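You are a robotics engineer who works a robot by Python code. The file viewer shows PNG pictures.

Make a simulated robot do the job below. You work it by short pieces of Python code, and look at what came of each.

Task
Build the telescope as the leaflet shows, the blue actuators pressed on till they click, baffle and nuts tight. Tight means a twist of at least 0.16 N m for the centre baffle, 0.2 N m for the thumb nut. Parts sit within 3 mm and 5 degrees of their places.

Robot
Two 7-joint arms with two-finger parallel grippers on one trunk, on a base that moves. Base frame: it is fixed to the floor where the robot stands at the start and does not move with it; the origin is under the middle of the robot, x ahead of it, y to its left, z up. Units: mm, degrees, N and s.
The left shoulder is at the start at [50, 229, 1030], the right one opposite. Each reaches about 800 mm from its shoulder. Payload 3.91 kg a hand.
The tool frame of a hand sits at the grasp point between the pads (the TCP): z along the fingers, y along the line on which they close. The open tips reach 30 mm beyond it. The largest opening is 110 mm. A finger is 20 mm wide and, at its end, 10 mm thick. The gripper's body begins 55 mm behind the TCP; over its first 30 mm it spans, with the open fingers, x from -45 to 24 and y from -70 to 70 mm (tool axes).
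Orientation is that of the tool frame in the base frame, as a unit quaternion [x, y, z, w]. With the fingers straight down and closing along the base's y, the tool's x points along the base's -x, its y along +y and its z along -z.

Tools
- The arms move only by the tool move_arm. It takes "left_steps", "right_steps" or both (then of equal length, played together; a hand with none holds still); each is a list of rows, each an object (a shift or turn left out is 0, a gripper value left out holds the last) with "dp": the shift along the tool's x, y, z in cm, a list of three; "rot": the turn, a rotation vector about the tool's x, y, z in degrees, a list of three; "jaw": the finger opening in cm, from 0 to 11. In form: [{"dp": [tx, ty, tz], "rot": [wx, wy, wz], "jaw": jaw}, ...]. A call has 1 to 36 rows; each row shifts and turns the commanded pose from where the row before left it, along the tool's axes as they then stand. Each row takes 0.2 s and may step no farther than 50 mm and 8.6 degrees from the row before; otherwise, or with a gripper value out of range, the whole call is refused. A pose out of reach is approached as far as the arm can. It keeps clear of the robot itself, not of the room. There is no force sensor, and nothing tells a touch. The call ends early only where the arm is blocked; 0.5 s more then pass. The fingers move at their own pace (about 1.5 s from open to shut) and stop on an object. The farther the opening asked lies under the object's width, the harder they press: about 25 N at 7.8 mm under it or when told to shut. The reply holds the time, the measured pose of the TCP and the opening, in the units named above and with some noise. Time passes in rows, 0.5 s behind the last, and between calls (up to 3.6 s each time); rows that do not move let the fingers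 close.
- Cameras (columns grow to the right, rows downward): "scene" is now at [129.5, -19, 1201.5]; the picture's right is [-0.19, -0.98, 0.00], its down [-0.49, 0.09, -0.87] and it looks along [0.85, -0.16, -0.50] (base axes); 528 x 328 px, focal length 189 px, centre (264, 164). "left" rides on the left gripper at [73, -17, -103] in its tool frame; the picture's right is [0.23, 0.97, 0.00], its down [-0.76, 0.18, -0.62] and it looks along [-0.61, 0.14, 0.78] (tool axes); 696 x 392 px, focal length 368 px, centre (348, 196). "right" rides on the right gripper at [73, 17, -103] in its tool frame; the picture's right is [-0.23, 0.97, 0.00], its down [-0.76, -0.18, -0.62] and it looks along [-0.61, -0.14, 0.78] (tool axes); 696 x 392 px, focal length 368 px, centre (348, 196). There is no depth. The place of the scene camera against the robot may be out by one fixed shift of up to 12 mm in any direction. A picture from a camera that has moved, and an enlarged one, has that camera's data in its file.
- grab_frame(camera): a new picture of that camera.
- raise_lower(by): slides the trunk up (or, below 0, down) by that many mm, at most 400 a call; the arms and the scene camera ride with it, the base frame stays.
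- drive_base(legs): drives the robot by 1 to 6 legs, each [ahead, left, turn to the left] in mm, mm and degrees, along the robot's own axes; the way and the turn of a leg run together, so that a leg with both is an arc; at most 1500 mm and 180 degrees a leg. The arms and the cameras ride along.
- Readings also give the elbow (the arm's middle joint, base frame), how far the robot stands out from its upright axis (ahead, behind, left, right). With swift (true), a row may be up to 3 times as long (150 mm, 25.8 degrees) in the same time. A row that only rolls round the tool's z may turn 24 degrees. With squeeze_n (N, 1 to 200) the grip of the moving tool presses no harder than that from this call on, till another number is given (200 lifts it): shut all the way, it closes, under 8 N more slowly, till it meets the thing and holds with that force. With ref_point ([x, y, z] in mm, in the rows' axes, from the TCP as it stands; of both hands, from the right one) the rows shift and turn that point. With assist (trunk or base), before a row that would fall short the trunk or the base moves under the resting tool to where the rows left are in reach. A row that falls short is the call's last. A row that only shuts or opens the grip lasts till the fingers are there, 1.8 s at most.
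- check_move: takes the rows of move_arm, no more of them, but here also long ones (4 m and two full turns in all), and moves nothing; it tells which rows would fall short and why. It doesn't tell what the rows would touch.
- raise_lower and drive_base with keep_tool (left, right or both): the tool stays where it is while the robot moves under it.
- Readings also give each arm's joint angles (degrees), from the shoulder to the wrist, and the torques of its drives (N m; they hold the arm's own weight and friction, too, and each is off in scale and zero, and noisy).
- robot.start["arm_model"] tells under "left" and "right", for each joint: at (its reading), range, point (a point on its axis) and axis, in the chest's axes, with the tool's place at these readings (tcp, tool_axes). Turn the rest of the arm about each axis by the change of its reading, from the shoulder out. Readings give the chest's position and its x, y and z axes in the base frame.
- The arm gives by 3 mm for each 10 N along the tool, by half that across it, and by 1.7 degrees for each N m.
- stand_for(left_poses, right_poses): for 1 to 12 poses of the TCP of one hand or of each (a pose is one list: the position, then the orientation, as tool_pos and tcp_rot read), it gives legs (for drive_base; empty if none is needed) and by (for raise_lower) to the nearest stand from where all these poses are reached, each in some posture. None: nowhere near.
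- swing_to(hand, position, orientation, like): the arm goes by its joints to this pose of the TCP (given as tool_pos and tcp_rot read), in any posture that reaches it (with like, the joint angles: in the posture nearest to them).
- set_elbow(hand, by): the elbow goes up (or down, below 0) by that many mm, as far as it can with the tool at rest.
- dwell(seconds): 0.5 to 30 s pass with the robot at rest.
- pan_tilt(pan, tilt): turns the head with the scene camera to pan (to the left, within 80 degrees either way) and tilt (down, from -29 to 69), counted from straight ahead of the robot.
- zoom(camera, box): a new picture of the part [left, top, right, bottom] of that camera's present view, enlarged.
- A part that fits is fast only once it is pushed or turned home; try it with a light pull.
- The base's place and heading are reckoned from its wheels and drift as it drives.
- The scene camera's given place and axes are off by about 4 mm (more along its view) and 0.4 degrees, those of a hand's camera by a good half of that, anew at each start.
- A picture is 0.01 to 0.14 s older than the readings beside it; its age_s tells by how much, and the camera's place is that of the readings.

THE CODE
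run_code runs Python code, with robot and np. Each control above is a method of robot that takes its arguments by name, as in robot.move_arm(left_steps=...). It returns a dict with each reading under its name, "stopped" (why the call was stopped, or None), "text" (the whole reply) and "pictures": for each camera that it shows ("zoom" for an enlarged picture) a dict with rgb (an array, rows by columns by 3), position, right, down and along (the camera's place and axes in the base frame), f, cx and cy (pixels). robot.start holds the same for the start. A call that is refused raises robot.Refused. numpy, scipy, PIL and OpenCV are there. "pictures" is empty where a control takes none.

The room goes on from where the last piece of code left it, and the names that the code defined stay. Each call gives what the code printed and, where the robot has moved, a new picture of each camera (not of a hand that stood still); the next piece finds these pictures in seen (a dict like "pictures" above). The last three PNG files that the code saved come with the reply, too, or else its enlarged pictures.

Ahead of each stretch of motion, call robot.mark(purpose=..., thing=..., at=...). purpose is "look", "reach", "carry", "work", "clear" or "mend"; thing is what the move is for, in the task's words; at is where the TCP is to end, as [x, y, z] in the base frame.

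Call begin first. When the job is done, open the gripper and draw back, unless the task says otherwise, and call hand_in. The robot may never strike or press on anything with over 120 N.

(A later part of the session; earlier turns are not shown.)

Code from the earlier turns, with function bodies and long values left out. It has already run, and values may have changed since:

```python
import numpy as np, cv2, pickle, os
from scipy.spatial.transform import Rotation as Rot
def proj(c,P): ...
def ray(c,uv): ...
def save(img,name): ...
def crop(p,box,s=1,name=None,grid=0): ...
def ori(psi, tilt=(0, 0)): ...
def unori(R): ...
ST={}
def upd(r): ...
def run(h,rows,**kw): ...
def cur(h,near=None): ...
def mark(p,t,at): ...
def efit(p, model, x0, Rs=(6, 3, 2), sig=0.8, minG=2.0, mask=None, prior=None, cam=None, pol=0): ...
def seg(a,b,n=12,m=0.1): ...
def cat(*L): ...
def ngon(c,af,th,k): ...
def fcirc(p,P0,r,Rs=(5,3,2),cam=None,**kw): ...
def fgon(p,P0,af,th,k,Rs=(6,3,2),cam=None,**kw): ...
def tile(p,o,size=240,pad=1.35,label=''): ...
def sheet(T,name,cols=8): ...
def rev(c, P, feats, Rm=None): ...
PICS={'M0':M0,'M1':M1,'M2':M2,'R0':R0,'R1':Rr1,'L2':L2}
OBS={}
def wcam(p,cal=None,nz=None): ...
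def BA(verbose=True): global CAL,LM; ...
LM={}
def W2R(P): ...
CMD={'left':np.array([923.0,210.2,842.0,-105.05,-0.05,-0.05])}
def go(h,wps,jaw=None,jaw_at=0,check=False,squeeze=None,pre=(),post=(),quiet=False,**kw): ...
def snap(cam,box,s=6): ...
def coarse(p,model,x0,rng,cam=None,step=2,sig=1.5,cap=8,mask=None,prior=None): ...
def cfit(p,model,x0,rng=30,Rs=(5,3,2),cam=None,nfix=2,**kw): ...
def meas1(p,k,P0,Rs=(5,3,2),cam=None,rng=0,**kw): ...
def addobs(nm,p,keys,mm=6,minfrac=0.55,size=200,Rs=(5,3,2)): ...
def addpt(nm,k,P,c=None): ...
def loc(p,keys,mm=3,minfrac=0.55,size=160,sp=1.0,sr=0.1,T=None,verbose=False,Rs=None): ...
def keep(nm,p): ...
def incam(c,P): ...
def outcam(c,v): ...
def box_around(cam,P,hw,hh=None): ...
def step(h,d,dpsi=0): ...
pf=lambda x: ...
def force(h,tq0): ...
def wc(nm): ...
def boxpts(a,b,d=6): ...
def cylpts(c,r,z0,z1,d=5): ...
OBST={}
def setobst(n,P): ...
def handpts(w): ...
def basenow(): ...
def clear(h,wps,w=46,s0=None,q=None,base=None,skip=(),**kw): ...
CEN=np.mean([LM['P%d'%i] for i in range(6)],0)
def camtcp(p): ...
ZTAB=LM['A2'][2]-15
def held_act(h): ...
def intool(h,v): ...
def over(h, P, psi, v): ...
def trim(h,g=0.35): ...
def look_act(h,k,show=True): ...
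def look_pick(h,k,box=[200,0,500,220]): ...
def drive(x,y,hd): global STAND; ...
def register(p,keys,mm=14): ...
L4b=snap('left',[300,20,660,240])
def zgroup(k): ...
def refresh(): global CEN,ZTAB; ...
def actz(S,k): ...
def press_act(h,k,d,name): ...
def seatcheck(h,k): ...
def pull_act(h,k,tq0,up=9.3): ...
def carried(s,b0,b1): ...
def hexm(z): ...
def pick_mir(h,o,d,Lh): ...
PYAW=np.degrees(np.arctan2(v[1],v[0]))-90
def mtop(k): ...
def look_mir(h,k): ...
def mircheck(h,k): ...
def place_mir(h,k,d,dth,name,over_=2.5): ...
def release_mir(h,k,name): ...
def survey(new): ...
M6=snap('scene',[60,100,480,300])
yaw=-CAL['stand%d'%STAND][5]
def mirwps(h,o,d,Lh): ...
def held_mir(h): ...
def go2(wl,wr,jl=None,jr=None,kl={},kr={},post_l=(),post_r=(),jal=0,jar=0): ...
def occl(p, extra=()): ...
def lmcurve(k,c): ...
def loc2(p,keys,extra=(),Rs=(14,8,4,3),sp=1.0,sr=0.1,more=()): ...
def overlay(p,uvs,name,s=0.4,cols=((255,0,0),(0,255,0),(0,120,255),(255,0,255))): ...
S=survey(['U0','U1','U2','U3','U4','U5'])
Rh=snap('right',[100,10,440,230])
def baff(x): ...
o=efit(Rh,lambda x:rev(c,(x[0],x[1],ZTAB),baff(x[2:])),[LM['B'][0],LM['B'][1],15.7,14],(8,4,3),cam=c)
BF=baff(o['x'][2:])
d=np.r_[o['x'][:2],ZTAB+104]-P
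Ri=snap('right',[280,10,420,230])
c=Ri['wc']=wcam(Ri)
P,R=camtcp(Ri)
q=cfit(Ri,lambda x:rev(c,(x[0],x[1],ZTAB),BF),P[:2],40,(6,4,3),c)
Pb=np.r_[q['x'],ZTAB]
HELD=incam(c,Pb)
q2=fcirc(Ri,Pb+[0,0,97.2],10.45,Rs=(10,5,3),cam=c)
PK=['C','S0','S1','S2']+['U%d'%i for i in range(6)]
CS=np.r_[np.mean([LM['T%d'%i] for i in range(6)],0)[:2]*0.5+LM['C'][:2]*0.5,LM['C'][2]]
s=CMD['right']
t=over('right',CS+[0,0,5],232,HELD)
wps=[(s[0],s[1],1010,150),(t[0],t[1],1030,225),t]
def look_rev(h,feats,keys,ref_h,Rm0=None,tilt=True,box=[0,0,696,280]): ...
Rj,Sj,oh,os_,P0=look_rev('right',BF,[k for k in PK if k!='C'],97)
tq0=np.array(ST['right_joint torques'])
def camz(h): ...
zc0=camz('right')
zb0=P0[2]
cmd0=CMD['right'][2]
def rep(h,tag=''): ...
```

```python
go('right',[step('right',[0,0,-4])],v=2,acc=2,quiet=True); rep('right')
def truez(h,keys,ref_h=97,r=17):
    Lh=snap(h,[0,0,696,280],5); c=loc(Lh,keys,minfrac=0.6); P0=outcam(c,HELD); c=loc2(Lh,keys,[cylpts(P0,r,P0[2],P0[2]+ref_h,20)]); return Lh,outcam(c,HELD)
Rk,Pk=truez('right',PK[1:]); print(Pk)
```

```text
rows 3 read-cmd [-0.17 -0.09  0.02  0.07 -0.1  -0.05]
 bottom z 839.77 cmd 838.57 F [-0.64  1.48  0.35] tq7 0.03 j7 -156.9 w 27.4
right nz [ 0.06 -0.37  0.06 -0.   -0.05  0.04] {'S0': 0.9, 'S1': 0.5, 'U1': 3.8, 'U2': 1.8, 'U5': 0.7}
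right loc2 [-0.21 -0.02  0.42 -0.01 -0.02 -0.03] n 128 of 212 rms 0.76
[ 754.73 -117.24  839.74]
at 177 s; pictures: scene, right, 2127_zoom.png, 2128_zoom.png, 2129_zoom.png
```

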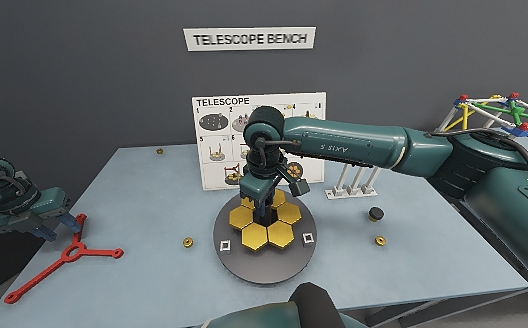

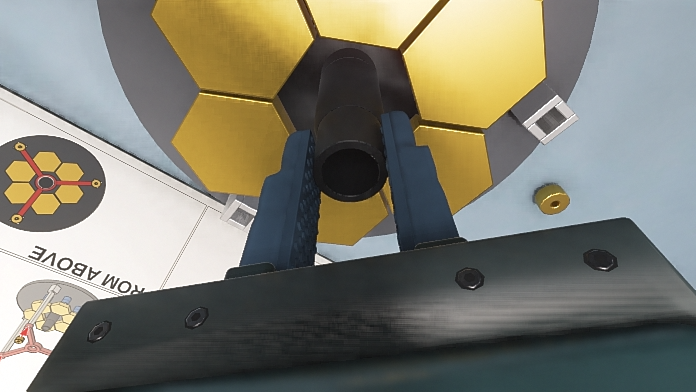

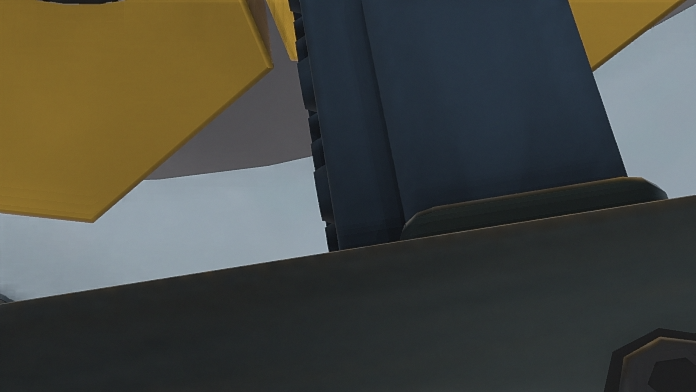

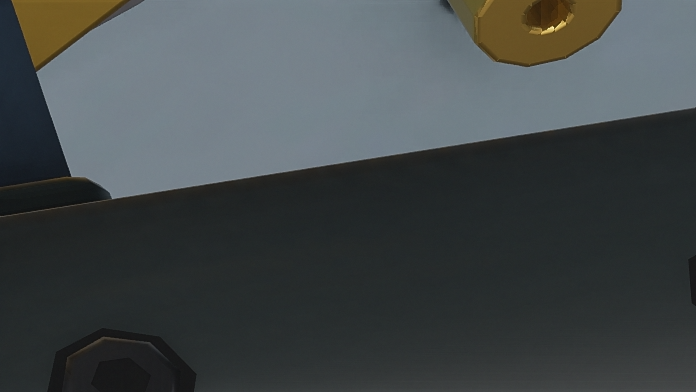

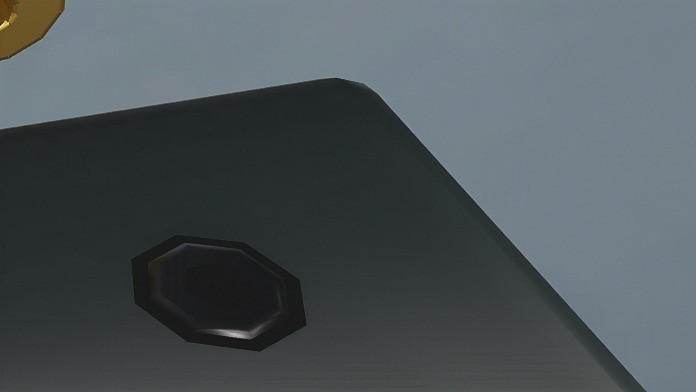

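```python
go('right',[step('right',[0,0,-3])],v=2,acc=2,quiet=True); rep('right')
Rk,Pk=truez('right',PK[1:]); print(Pk)
def tiny(): save(np.zeros((8,8,3),np.uint8),'c1')
tiny()
```

```text
rows 2 read-cmd [ 0.03 -0.99  4.22  0.07 -0.1  -0.05]
 bottom z 839.37 cmd 835.57 F [-2.65  0.87 -4.23] tq7 -0.04 j7 -157.0 w 27.4
right nz [-1.16  0.08 -0.83  0.05  0.    0.05] {'S0': 0.8, 'S1': 1.1, 'U1': 4.4, 'U2': 1.1, 'U5': 1.0}
right loc2 [-1.18  0.64 -0.66 -0.    0.03  0.01] n 125 of 205 rms 0.63
[ 755.44 -117.43  838.29]
at 178 s; pictures: scene, c1.png
```

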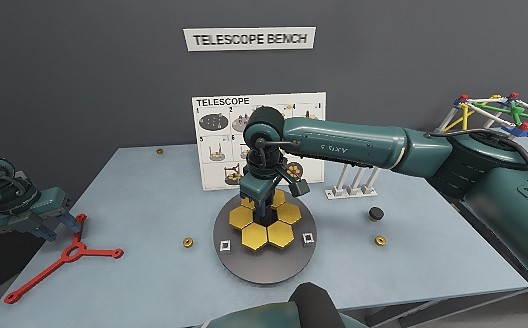

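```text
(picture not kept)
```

```python
def roll(h,deg,dz=0,jaw=None,w=22,post=(),pre=(),squeeze=None):
    # deg>0: clockwise from above (about the tool's +z); dz: down along the tool
    a=0.4;n=1;T=abs(deg)/w
    while True:
        k=np.arange(n); prof=np.minimum(1,np.minimum((k+1)*a,(n-k)*a))
        if prof.sum()>=T: break
        n+=1
    f=prof/prof.sum(); rows=[{'rot':[0,0,float(deg*x)],'dp':[0,0,float(dz*x/10)]} for x in f]
    if jaw is not None: rows[0]['jaw']=jaw/10
    r=run(h,list(pre)+rows+list(post),**({} if squeeze is None else {'squeeze_n':squeeze})); CMD[h][3]-=deg; CMD[h][2]-=dz
    return r
def tq7(h,n=1):
    return ST[h+'_joint torques'][6]
roll('right',160,0.5); rep('right'); print(cur('right',CMD['right'][3])-CMD['right'])
Rk,Pk=truez('right',PK[1:]); print(Pk); tiny()
```

```text
bottom z 838.37 cmd 835.07 F [-2.88  4.12 -6.48] tq7 0.01 j7 1.8 w 27.4
[ 0.03 -1.89  3.22  0.3   0.07 -0.09]
right nz [-1.75  0.6   0.26  0.07  0.04  1.27] {'S2': 1.3, 'U2': 1.1, 'U5': 0.5}
right loc2 [-0.74 -0.59  0.73 -0.02  0.03  0.02] n 50 of 103 rms 0.74
[ 754.25 -118.78  838.83]
at 180 s; pictures: scene, right, c1.png
```

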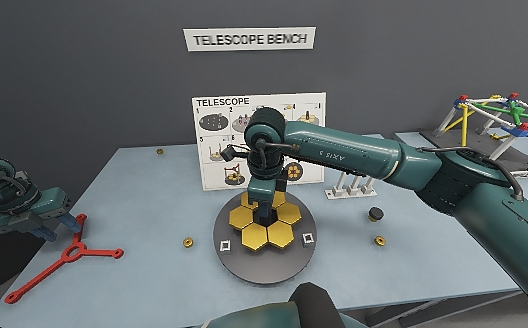

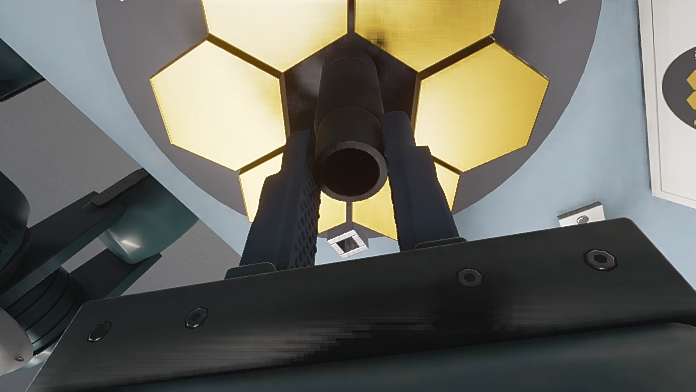

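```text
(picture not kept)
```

```python
def platecheck(show=True):
    S=snap('scene',[175,170,400,290]); cs=loc(S,['N1','N2','D'],mm=2.5,minfrac=0.6,sp=0.5,sr=0.05); T=[]
    for k in ['S1','S2','U1','U2','U3','U4']:
        o=meas1(S,k,LM[k],cam=cs,rng=20,Rs=(3,2)); v0=LM[k]-CS; v1=o['P']-CS
        print(k,(o['P']-LM[k])[:2],'turn %.2f'%np.degrees(np.cross(v0[:2],v1[:2])/(v0[:2]@v0[:2])),'%.2f'%o['frac'])
    if show: save(S['rgb'],'c1')
    return S
Sk=platecheck()
```

```text
scene nz [ 0.05 -0.01 -0.25  0.    0.01  0.01] {'N1': 0.2, 'N2': 0.2, 'D': 0.2}
S1 [0.04 0.03] turn -0.02 1.00
S2 [0.04 0.11] turn -0.01 1.00
U1 [0.15 0.05] turn -0.14 1.00
U2 [0.15 0.03] turn -0.09 1.00
U3 [0.16 0.05] turn 0.04 1.00
U4 [0.25 0.13] turn 0.24 1.00
at 180 s; pictures: c1.png
```

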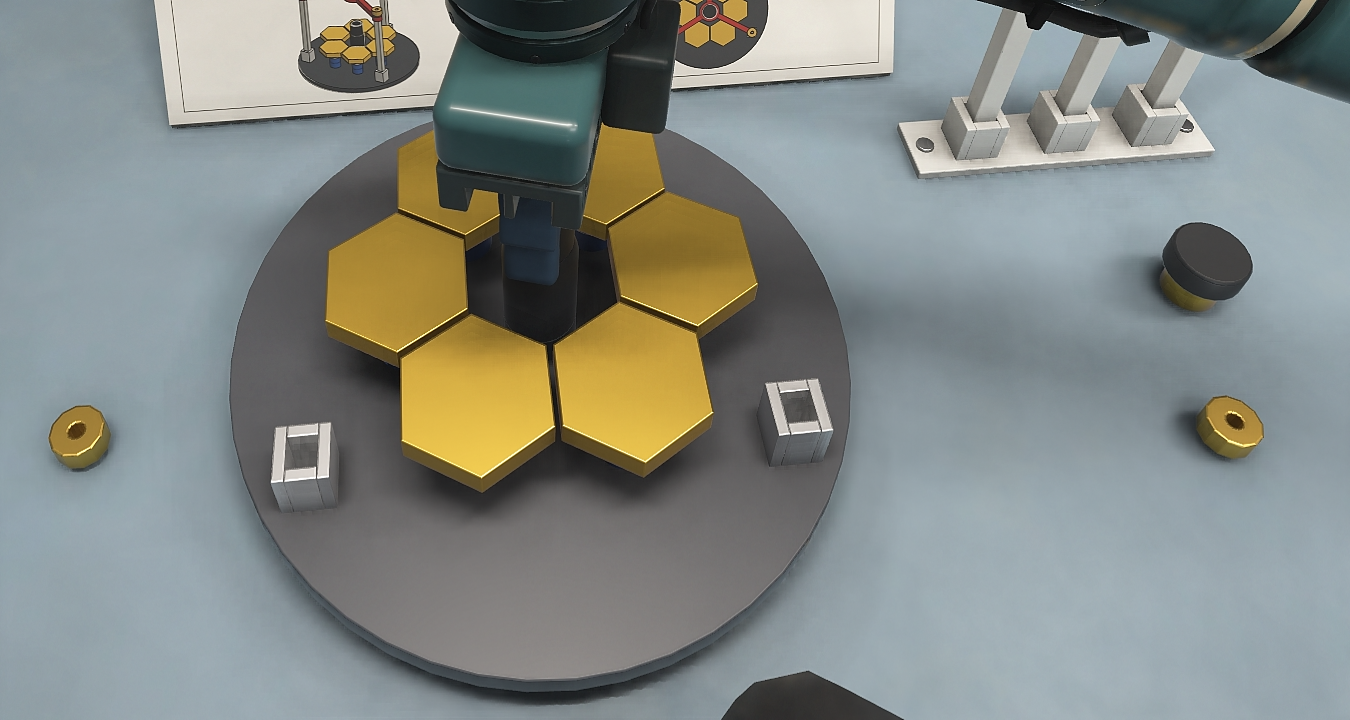

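```python
Rk,Pk=truez('right',PK[1:]); print(Pk)
roll('right',160,0.5); rep('right'); print(cur('right',CMD['right'][3])-CMD['right'])
Rk,Pk=truez('right',PK[1:]); print(Pk); tiny()
```

```text
right nz [-1.75  0.6   0.26  0.07  0.04  1.27] {'S2': 1.3, 'U2': 1.1, 'U5': 0.5}
right loc2 [-0.72 -0.58  0.72 -0.02  0.03  0.02] n 52 of 106 rms 0.75
[ 754.27 -118.77  838.82]
 bottom z 838.27 cmd 834.57 F [-4.12  2.89 -4.97] tq7 0.03 j7 161.8 w 27.4
[ 0.53  0.41  4.02 -0.58 -0.08 -0.08]
right nz [-0.34 -0.8  -0.33 -0.13 -0.16  0.44] {'S0': 0.3, 'S1': 1.3, 'U2': 3.3, 'U5': 1.7}
right loc2 [-0.47 -1.13 -0.12 -0.05 -0.    0.09] n 88 of 176 rms 0.80
[ 754.86 -117.51  837.7 ]
at 182 s; pictures: scene, right, c1.png
```

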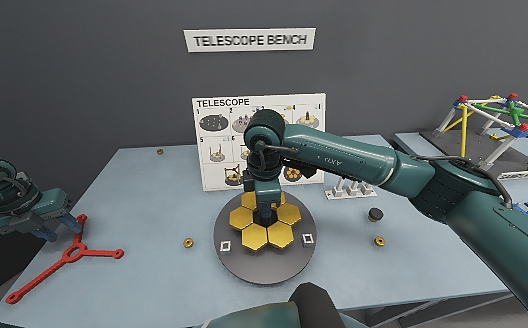

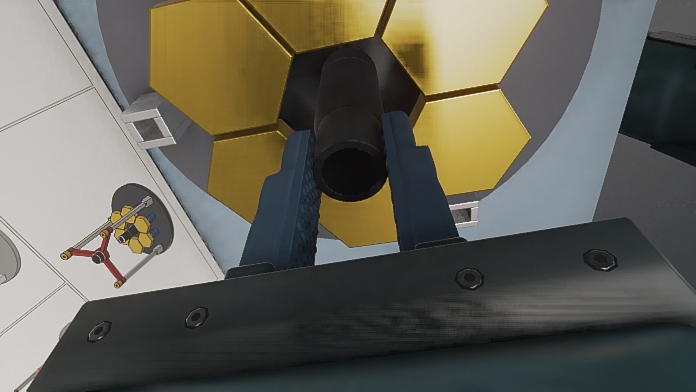

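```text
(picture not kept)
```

```python
roll('right',-326,-3.3,w=23.5,pre=[{'jaw':4.0}]); rep('right')
def bafz():
    S=snap('scene',box_around('scene',CS,60,58)); cs=loc(S,['S1','S2','U1','U2','U3','U4'],mm=2,minfrac=0.7)
    u=ray(cs,proj(cs,CS))[:2]; F=[('full',10.45,97.2),('near',13.9,97.2),('sil',15.86,20,66),('near',13.9,72.0)]
    o=cfit(S,lambda x:rev(cs,(CS[0]-u[1]*x[0],CS[1]+u[0]*x[0],x[1]),F[:3]),[0,837.5],6,(3,2),cs); print('baffle bottom z %.2f side %.2f frac %.2f; seat %.2f'%(o['x'][1],o['x'][0],o['frac'],LM['T0'][2]-15))
    Lh=snap('right',[0,0,696,280],5); c=loc2(Lh,PK[1:],[cylpts(CS,17,836,935,20)]); u=ray(c,proj(c,CS))[:2]
    q=cfit(Lh,lambda x:rev(c,(CS[0]-u[1]*x[0],CS[1]+u[0]*x[0],x[1]),BF),[0,o['x'][1]],20,(6,4,3),c); P,R=camtcp(Lh); print('hand: z %.2f side %.2f frac %.2f'%(q['x'][1],q['x'][0],q['frac']),'axis-tcp',CS[:2]-P[:2],'tcp above bottom %.1f'%(P[2]-o['x'][1]))
    sheet([tile(S,o,350),tile(Lh,q,350)],'c1'); return o['x'][1],CS[:2]-P[:2],P[2]-o['x'][1]
zb=bafz()
```

```text
bottom z 836.57 cmd 837.87 F [0.53 0.61 0.47] tq7 -0.04 j7 -162.6 w 40.2
scene nz [-0.06  0.16 -0.12  0.    0.01  0.01] {'S1': 0.4, 'S2': 0.6, 'U1': 0.3, 'U2': 0.2, 'U3': 0.2, 'U4': 0.5}
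baffle bottom z 837.62 side -0.60 frac 0.54; seat 833.65
right loc2 [-0.11  0.12  0.87  0.05  0.01 -0.07] n 120 of 181 rms 0.63
hand: z 837.19 side 0.88 frac 0.65 axis-tcp [ 0.85 -1.4 ] tcp above bottom 104.3
at 186 s; pictures: scene, right, c1.png
```

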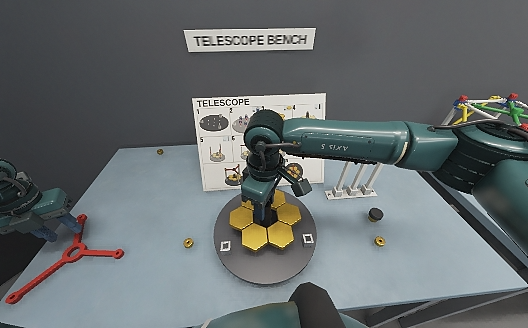

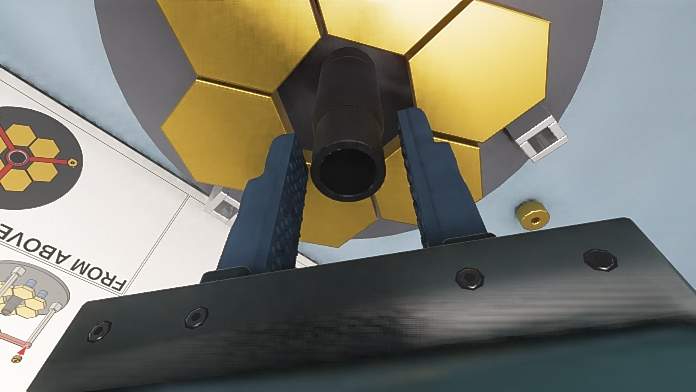

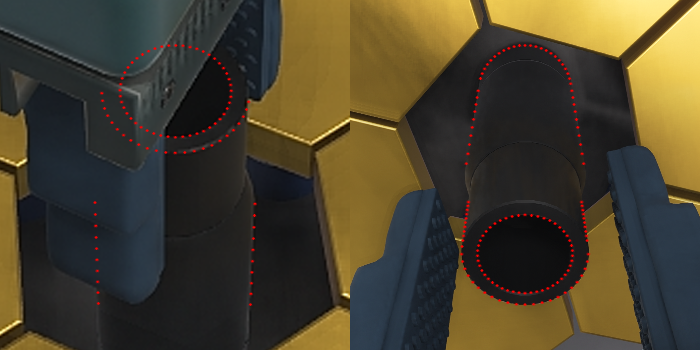

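```python
def shift_row(h,d,jaw=None):
    R=ori(CMD[h][3],CMD[h][4:]); row={'dp':[float(x) for x in R.inv().apply(d)/10]}; CMD[h][:3]+=d
    if jaw is not None: row['jaw']=jaw/10
    return row
def stroke(h,deg,dz,d=(0,0,0),w=23.5):
    pre=([shift_row(h,np.array(d,float))] if np.any(d) else [])+[{'jaw':0}]
    roll(h,deg,dz,w=w,pre=pre); e=cur(h,CMD[h][3])-CMD[h]
    print('stroke: tq7',ST[h+'_joint torques'][6],'j7',ST[h+'_joint angles'][6],'w',ST[h+'_grip_width'],'F',force(h,tq0),'read-cmd',e,ST['stopped'])
stroke('right',326,2.2,(0.4,-1.2,0))
if abs(ST['right_joint torques'][6])<0.12:
    roll('right',-326,-1.0,w=23.5,pre=[{'jaw':4.0}]); zb=bafz()
else: tiny()
```

```text
stroke: tq7 -0.01 j7 161.2 w 26.8 F [-0.33  1.04 -2.95] read-cmd [-0.17  0.31  0.52  0.07  0.16  0.  ] None
scene nz [-0.08 -0.02 -0.07 -0.    0.01 -0.01] {'S1': 0.4, 'S2': 0.5, 'U1': 0.3, 'U2': 0.2, 'U3': 0.1, 'U4': 0.6}
baffle bottom z 836.32 side -0.58 frac 0.48; seat 833.65
right loc2 [-0.43  0.74 -0.28  0.03  0.02 -0.01] n 97 of 185 rms 0.70
hand: z 836.14 side 0.50 frac 0.90 axis-tcp [ 0.39 -0.16] tcp above bottom 104.2
at 195 s; pictures: scene, c1.png
```

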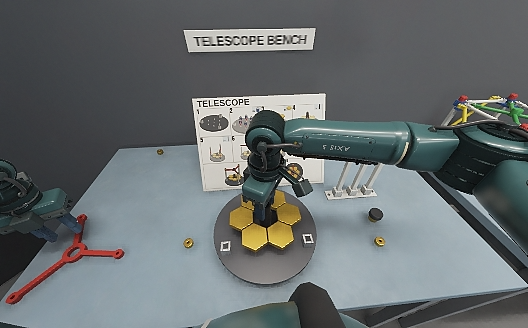

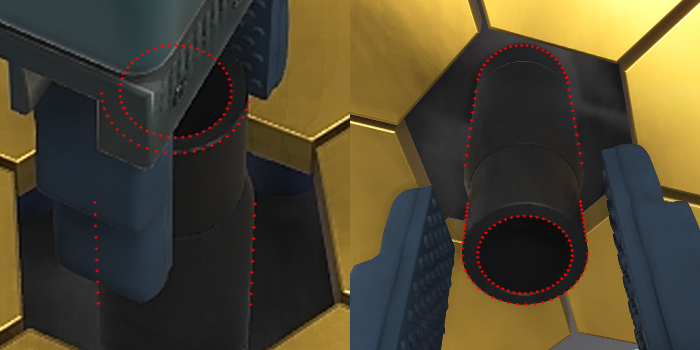

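```python
stroke('right',326,2.0)
if abs(ST['right_joint torques'][6])<0.12:
    roll('right',-326,-0.9,w=23.5,pre=[{'jaw':4.0}]); zb=bafz()
else: tiny()
```

```text
stroke: tq7 0.02 j7 161.4 w 26.9 F [-2.11  1.69 -3.35] read-cmd [-0.87 -0.09  1.62 -0.01  0.08 -0.08] None
scene nz [-0.04 -0.08 -0.13 -0.    0.01 -0.01] {'S1': 0.4, 'S2': 0.6, 'U1': 0.2, 'U2': 0.2, 'U3': 0.1, 'U4': 0.6}
baffle bottom z 835.23 side -0.51 frac 0.51; seat 833.65
right loc2 [-1.79  0.42  0.49  0.04  0.06 -0.04] n 115 of 178 rms 0.72
hand: z 834.96 side 2.10 frac 0.72 axis-tcp [ 0.43 -0.54] tcp above bottom 105.4
at 203 s; pictures: scene, c1.png
```

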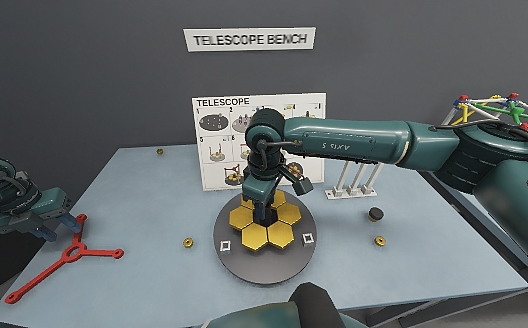

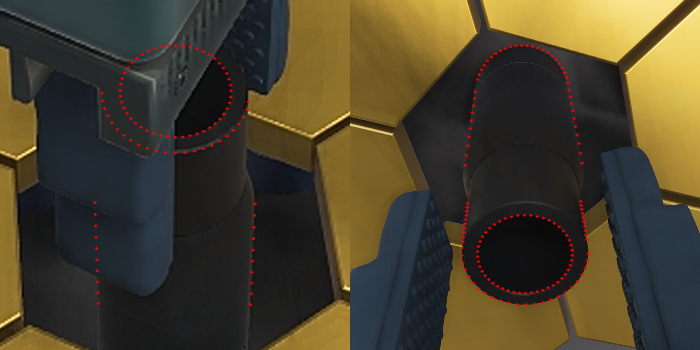

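```python
def tighten(h,parts,lim,dz_per=1.25/360,zero=0.0):
    for p_ in parts:
        roll(h,p_,p_*dz_per,w=23.5 if p_>60 else 16); t=ST[h+'_joint torques'][6]
        print('  turned',p_,'tq7',t,'j7',ST[h+'_joint angles'][6],'w',ST[h+'_grip_width'],'dpsi %.2f'%(cur(h,CMD[h][3])-CMD[h])[3],ST['stopped'])
        if abs(t-zero)>lim or ST['stopped']: return True
    return False
stroke('right',200,1.2)
done=abs(ST['right_joint torques'][6])>0.12 or tighten('right',[42,42,42],0.12)
print(done); tiny()
```

```text
stroke: tq7 0.04 j7 36.7 w 26.3 F [-0.56  2.3  -3.43] read-cmd [-0.37  1.11  0.52 -0.12 -0.07  0.22] None
  turned 42 tq7 0.06 j7 78.5 w 26.3 dpsi -0.16 None
  turned 42 tq7 0.05 j7 120.0 w 26.3 dpsi -0.09 None
  turned 42 tq7 0.05 j7 161.5 w 26.3 dpsi -0.09 None
False
at 210 s; pictures: scene, right, c1.png
```

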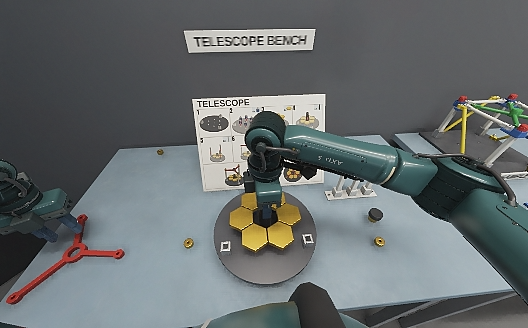

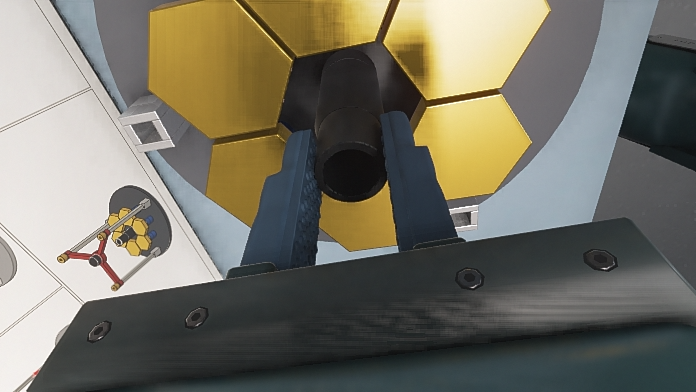

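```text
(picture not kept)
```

```python
roll('right',-326,-0.6,w=23.5,pre=[{'jaw':4.0}]); print('free tq7',ST['right_joint torques'][6]); zb=bafz()
```

```text
free tq7 0.02
scene nz [-0.06  0.06 -0.15  0.    0.01 -0.  ] {'S1': 0.3, 'S2': 0.6, 'U1': 0.2, 'U2': 0.2, 'U3': 0.2, 'U4': 0.6}
baffle bottom z 834.09 side -0.46 frac 0.53; seat 833.65
right loc2 [ 0.04  0.2  -0.17  0.04  0.04 -0.11] n 116 of 172 rms 0.71
hand: z 834.26 side -0.06 frac 0.89 axis-tcp [-0.32  0.49] tcp above bottom 105.2
at 214 s; pictures: scene, right, c1.png
```

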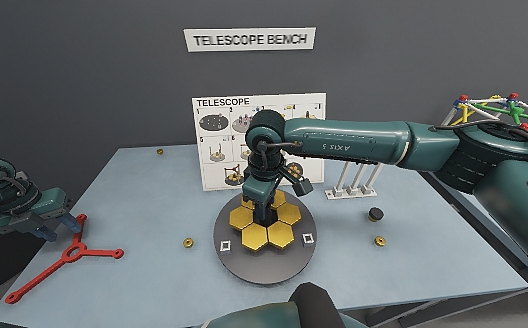

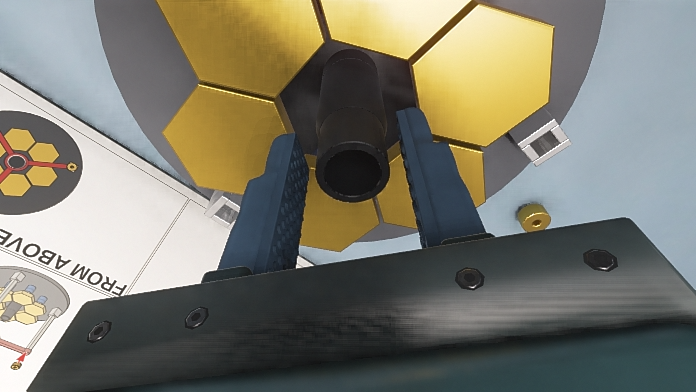

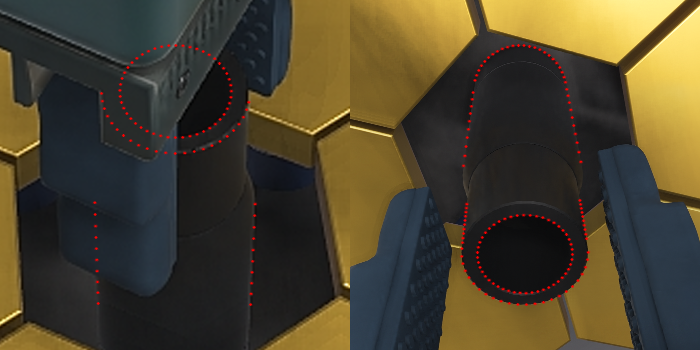

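```python
stroke('right',40,0.4,w=16)
done=abs(ST['right_joint torques'][6])>0.13 or tighten('right',[40]*7,0.13)
print(done); tiny()
```

```text
stroke: tq7 0.03 j7 -123.0 w 26.6 F [ 2.54  0.73 -2.14] read-cmd [-0.97 -0.49  0.16  0.27  0.11  0.02] None
  turned 40 tq7 0.01 j7 -82.5 w 26.6 dpsi -0.18 None
  turned 40 tq7 0.14 j7 -43.2 w 26.6 dpsi 0.47 None
True
at 219 s; pictures: scene, right, c1.png
```

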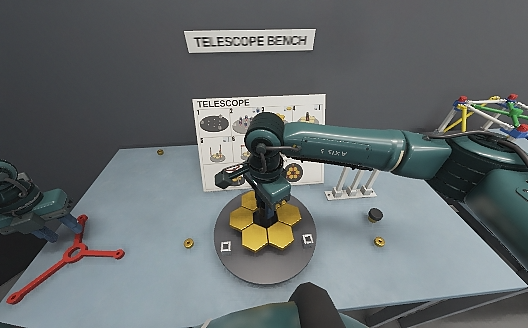

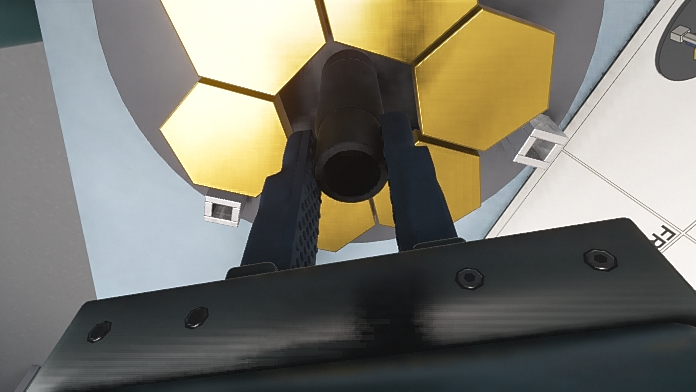

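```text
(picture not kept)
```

```python
def avg7(h,n=3):
    v=[ST[h+'_joint torques'][6]]
    for _ in range(n-1): upd(robot.dwell(seconds=0.5)); v.append(ST[h+'_joint torques'][6])
    return np.mean(v),v
print(avg7('right',2))
for i in range(4):
    roll('right',12,0.03,w=16); m,v=avg7('right',2); print(m,v,'w',ST['right_grip_width'],'dpsi %.2f'%(cur('right',CMD['right'][3])-CMD['right'])[3])
    if m>0.24: break
Sk=platecheck(False); tiny()
```

```text
(np.float64(0.115), [0.14, 0.09])
0.255 [0.27, 0.24] w 26.6 dpsi 0.22
scene nz [ 0.02  0.01 -0.16 -0.    0.01  0.02] {'N1': 0.2, 'N2': 0.1, 'D': 0.2}
S1 [0.02 0.04] turn -0.02 1.00
S2 [0.02 0.14] turn -0.02 1.00
U1 [0.18 0.12] turn -0.17 1.00
U2 [0.11 0.08] turn -0.12 1.00
U3 [0.16 0.08] turn 0.01 1.00
U4 [0.19 0.11] turn 0.18 0.93
at 220 s; pictures: scene, right, c1.png
```

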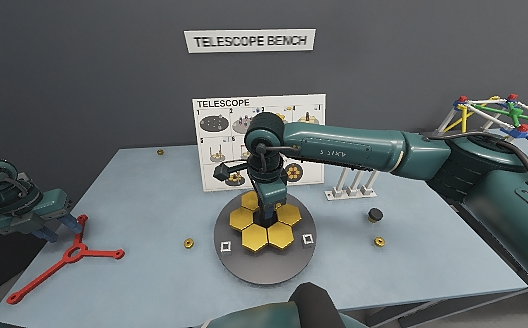

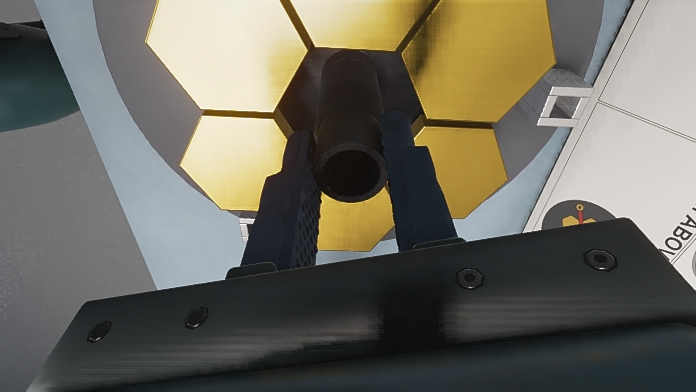

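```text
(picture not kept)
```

```python
roll('right',4,0.0,w=16); print(avg7('right',3),ST['right_grip_width'])
for nm,p,k in [('Lb',PICS['Lb'],'S1'),('L4b',L4b,'S1'),('Rb',PICS['Rb'],'S2'),('M6',M6,'S2')]:
    c=wc(nm); o=fgon(p,LM[k],14,0,4,Rs=(10,5,3) if nm!='M6' else (3,2),cam=c); print(nm,o['x'],(o['P']-LM[k])[:2],o['frac'])
def postm(c,P,w=13.5,th=0,L=170,Rm=None,h0=30,top=True,bottom=False,h1=None):
    # square post with its top face centre at P
    V=ngon((0,0,0),w,th,4); v=c['position']-P; Rm=Rm or Rot.identity(); v=Rm.inv().apply(v)
    vis=[((V[i]+V[(i+1)%4])/2)[:2]@(v-(V[i]+V[(i+1)%4])/2)[:2]>0 for i in range(4)]; Ls=[]
    for i in range(4):
        a,b=V[i],V[(i+1)%4]
        if top: Ls.append(seg(a,b,6,0.15))
        if bottom and vis[i]: Ls.append(seg(a-[0,0,L],b-[0,0,L],10,0.15))
        if vis[i]!=vis[i-1]: Ls.append(seg(a-[0,0,h1 or 0],a-[0,0,L-h0],24,0.03))
    A,T=cat(*Ls); return Rm.apply(A)+P,Rm.apply(T)
T=[]
for nm in ['M2','M4','M5','M6']:
    c=wc(nm); p=PICS[nm]
    for i,P in enumerate([(865.2,-367.5,975),(865.2,-417.6,975),(865.2,-467.5,975)]):
        o=cfit(p,lambda x:postm(c,np.array([x[0],x[1],x[2]]),x[3]),[P[0],P[1],975,13.5],8,(3,2),c,prior=lambda x:np.tile([(x[2]-975)*0.05],20)); print(nm,i,o['x'],'%.2f'%o['frac']); T.append(tile(p,o,260,pad=1.2))
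sheet(T,'c1',6)
```

```text
(np.float64(0.30333333333333334), [0.31, 0.33, 0.27]) 26.6
Lb [697.73 -17.94  13.46  -0.07] [-0.26  0.25] 1.0
L4b [698.12 -18.33  12.79   0.23] [ 0.13 -0.14] 1.0
Rb [ 697.21 -217.33   13.23   -0.02] [-0.02 -0.03] 0.9583333333333334
M6 [ 697.23 -217.26   12.94    0.34] [-0.    0.04] 1.0
M2 0 [ 863.43 -367.42  975.     12.05] 0.96
M2 1 [ 863.22 -417.29  975.     12.04] 0.96
M2 2 [ 862.91 -466.96  975.     12.07] 0.97
M4 0 [ 863.44 -367.94  975.     11.95] 0.96
M4 1 [ 863.18 -417.75  975.     11.9 ] 0.97
M4 2 [ 863.08 -467.69  975.     11.99] 0.94
M5 0 [ 863.5  -367.89  975.     12.08] 0.78
M5 1 [ 863.67 -418.61  975.     12.87] 0.53
M5 2 [ 863.12 -467.99  975.     12.19] 0.64
M6 0 [ 863.77 -367.88  975.     12.01] 0.97
M6 1 [ 863.5  -417.73  975.     12.01] 0.93
M6 2 [ 871.88 -466.69  975.     13.45] 0.24
at 222 s; pictures: scene, right, c1.png
```

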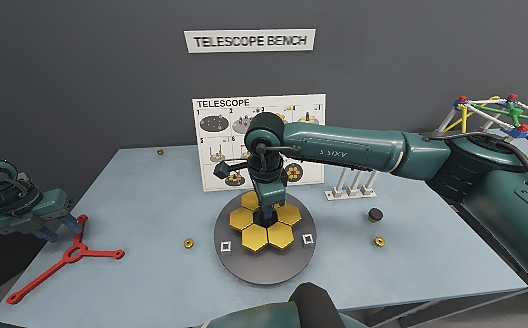

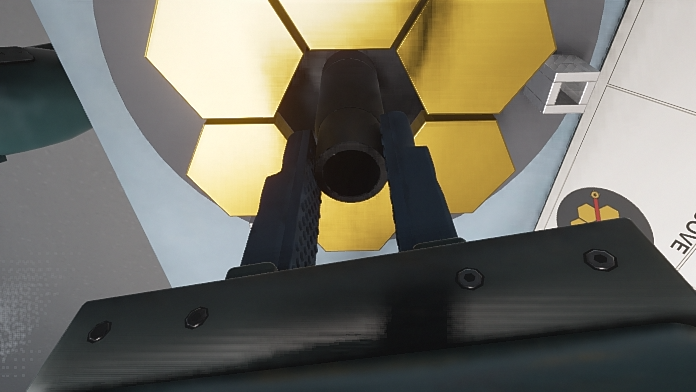

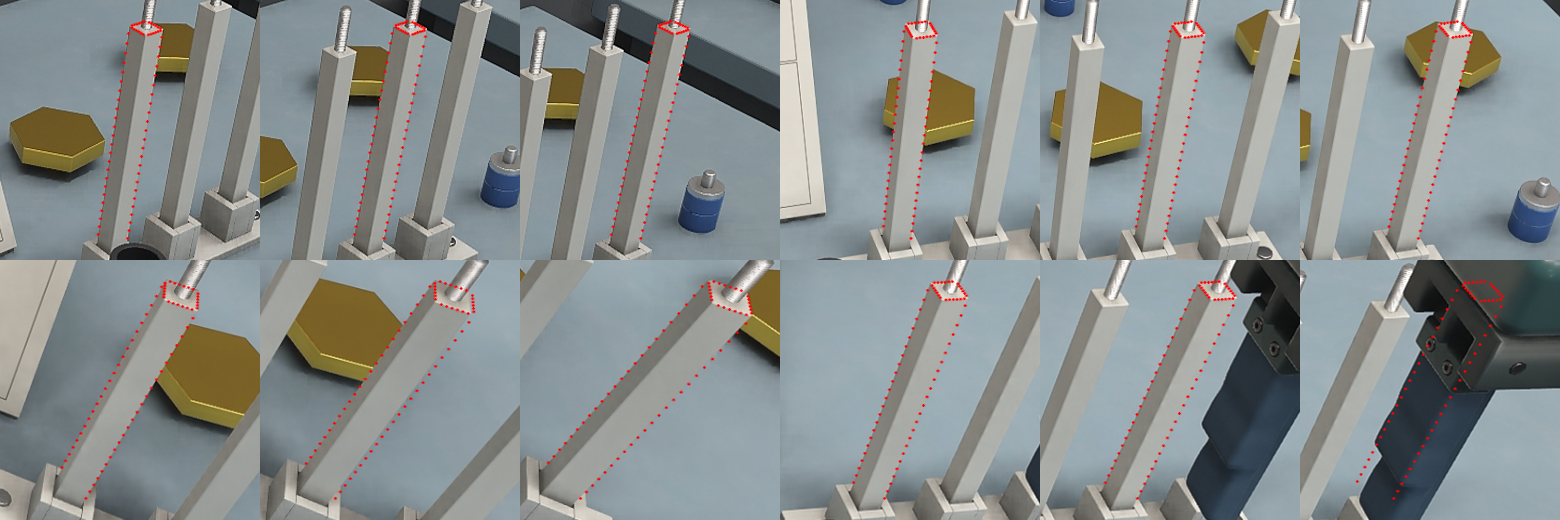

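```python
setobst('baf',cylpts(CS,16,834,931))
POST=[np.array([863.5,-367.8,975.]),np.array([863.3,-417.7,975.]),np.array([863.0,-467.6,975.])]
for i in range(3): setobst('post%d'%i,cylpts(POST[i],8,802,999))
s=CMD['right']; print(s); a=W2R(POST[0]); ps=90+PYAW+yaw
wps=[(s[0],s[1],1000,s[3]),(a[0]-30,a[1]+60,1055,ps),(a[0],a[1],1050,ps),(a[0],a[1],1020,ps)]
q=clear('right',wps,34,blend=[30,40,15]); clear('right',[(a[0],a[1],968,ps)],34,s0=wps[-1],q=q)
mark('clear','baffle',[s[0],s[1],1000]); run('right',[{'jaw':4.0}])
mark('reach','first post',[a[0],a[1],968])
go('right',wps,blend=[30,40,15],jaw=34,jaw_at=3); trim('right')
def look_post(i):
    Lh=snap('right',[200,0,520,240]); c=Lh['wc']=wcam(Lh); P,R=camtcp(Lh)
    o=cfit(Lh,lambda x:postm(c,np.array([x[0],x[1],975.]),12,x[2]),[POST[i][0],POST[i][1],PYAW],50,(6,4,3),c,mask=occl(Lh))
    d=np.r_[o['x'][:2],975]-P; print('post',o['x'],'%.2f'%o['frac'],'part-tcp',d,'psi',unori(R)); overlay(Lh,[o['uv']],'c1',0.5); return Lh,o,d
Rp,o,d=look_post(0)
```

```text
[ 755.07 -110.91  938.43  102.04    0.      0.  ]
clear(hand,arm): {'post0': (9, 999), 'post1': (35, 999), 'mT4': (40, 999), 'mT5': (35, 999), 'mT0': (35, 999), 'mT3': (35, 999), 'mT1': (39, 999), 'mT2': (35, 999), 'baf': (2, 999)} ikerr 0.0 j7 -58..-27 elbz 1125 q [ 90.  29. -80.  75. -92. 100. -58.] rows 11
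clear(hand,arm): {'post0': (8, 103), 'post1': (24, 106)} ikerr 0.0 j7 -57..-57 elbz 1136 q [ 86.  30. -82.  76. -95.  95. -57.] rows 3
right t 225.1 p [ 864.3 -360.1 1022. ] psi 90.32 tilt [-0.16 -0.  ] w 33.7 q [93.6, 29.3, -84.1, 74.7, -89.1, 98.3, -57.8] elb [605.2, -504.7, 1167.4] tq [16.43, 0.02, 6.14, 0.76, -0.17, -0.09, 0.03] stop None
  rows 11 read-cmd [-0.47  0.66  2.    0.   -0.16 -0.  ]
post [ 864.13 -366.81    0.07] 0.82 part-tcp [  1.95   1.02 -47.12] psi (np.float64(90.06009072007163), array([-0.24, -0.05]))
at 225 s; pictures: scene, right, c1.png
```

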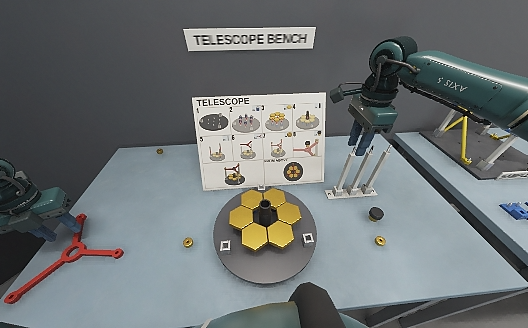

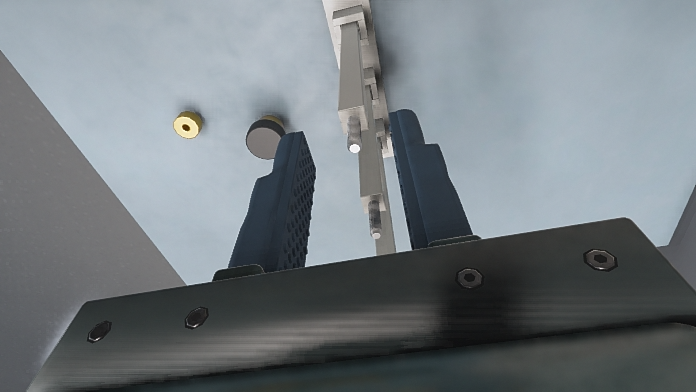

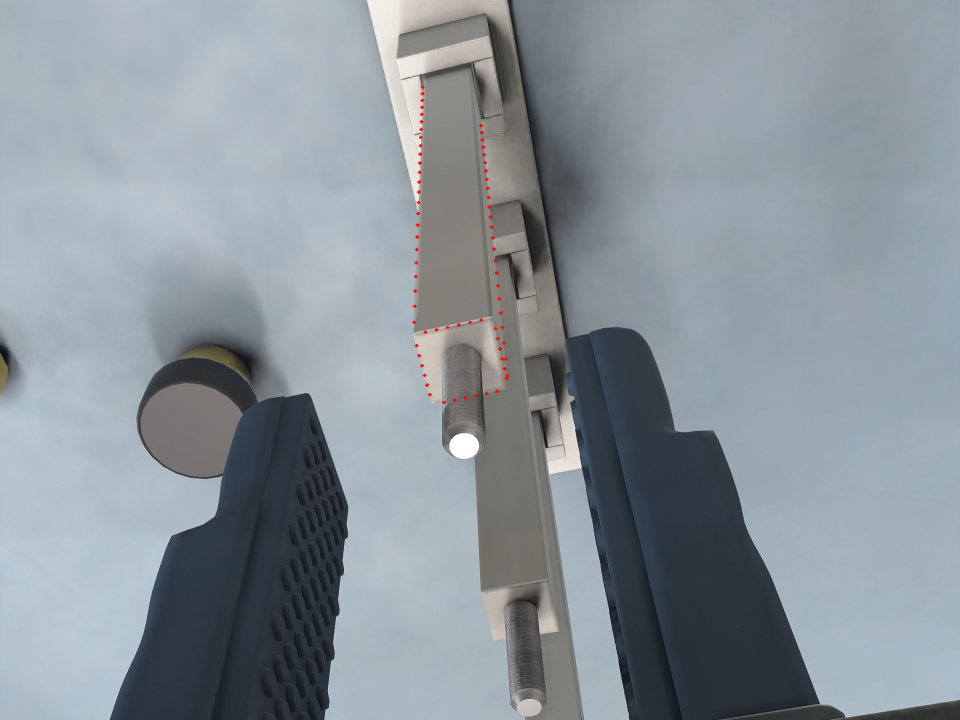

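```python
def pick_post(i,o,d,Lh):
    dpsi=o['x'][2]+90-unori(camtcp(Lh)[1])[0]; dpsi=(dpsi+45)%90-45
    go('right',[step('right',[d[0],d[1],-10],dpsi),step('right',[d[0],d[1],d[2]-7],dpsi)],v=20,acc=9,blend=6,post=[{'jaw':0}],quiet=True); print('w',ST['right_grip_width'])
    Lh=snap('right',[280,0,440,250]); c=Lh['wc']=wcam(Lh); P,R=camtcp(Lh)
    q=cfit(Lh,lambda x:postm(c,np.array([x[0],x[1],975.]),12,o['x'][2],Rm=Rot.from_rotvec([0,x[2],0],degrees=True)),[P[0],P[1],0],25,(6,4,3),c)
    print('top in tool',R.inv().apply(np.r_[q['x'][:2],975]-P),'tilt %.2f'%q['x'][2],'%.2f'%q['frac']); overlay(Lh,[q['uv']],'c2',0.4)
    OBST.pop('post%d'%i); return incam(c,np.r_[q['x'][:2],975-170.])
HELD=pick_post(0,o,d,Rp)
assert 9<ST['right_grip_width']<13
s=CMD['right']; t=over('right',LM['S0']+[0,0,12],90+PYAW+yaw,HELD); print(t)
wps=[(s[0],s[1],1060,s[3]),(t[0],t[1],1070,t[3]),t]
clear('right',wps,12,blend=[35,25])
mark('carry','first post',t-[0,0,38,0])
go('right',wps,blend=[35,25],v=30,acc=8); trim('right')
Rq=snap('right',[0,0,696,280],5); Sq=snap('scene',[215,110,320,270]); save(Sq['rgb'],'c1'); crop(Rq,[1400,0,2100,500],1.3,'c3');
```

```text
rows 6 read-cmd [ 1.15  0.01  1.42 -0.01 -0.11 -0.  ]
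w 11.3
top in tool [-0.63 -0.86 -6.88] tilt -0.07 0.49
[ 869.7  -111.09 1035.7    90.32]
clear(hand,arm): {'post1': (33, 118)} ikerr 0.0 j7 -58..-39 elbz 1150 q [ 96.  -5. -84.  59. -87.  98. -39.] rows 11
right t 230.5 p [ 869.  -111.3 1035.5] psi 90.40 tilt [0.16 0.  ] w 11.3 q [96.1, -5.4, -83.8, 58.6, -87.6, 97.8, -38.9] elb [670.2, -332.1, 1182.9] tq [16.61, 0.83, 5.38, 0.39, -0.15, -0.15, -0.05] stop None
  rows 15 read-cmd [-0.7  -0.21 -0.2   0.08  0.16  0.  ]
at 231 s; pictures: scene, right, c2.png, c1.png, c3.png
```

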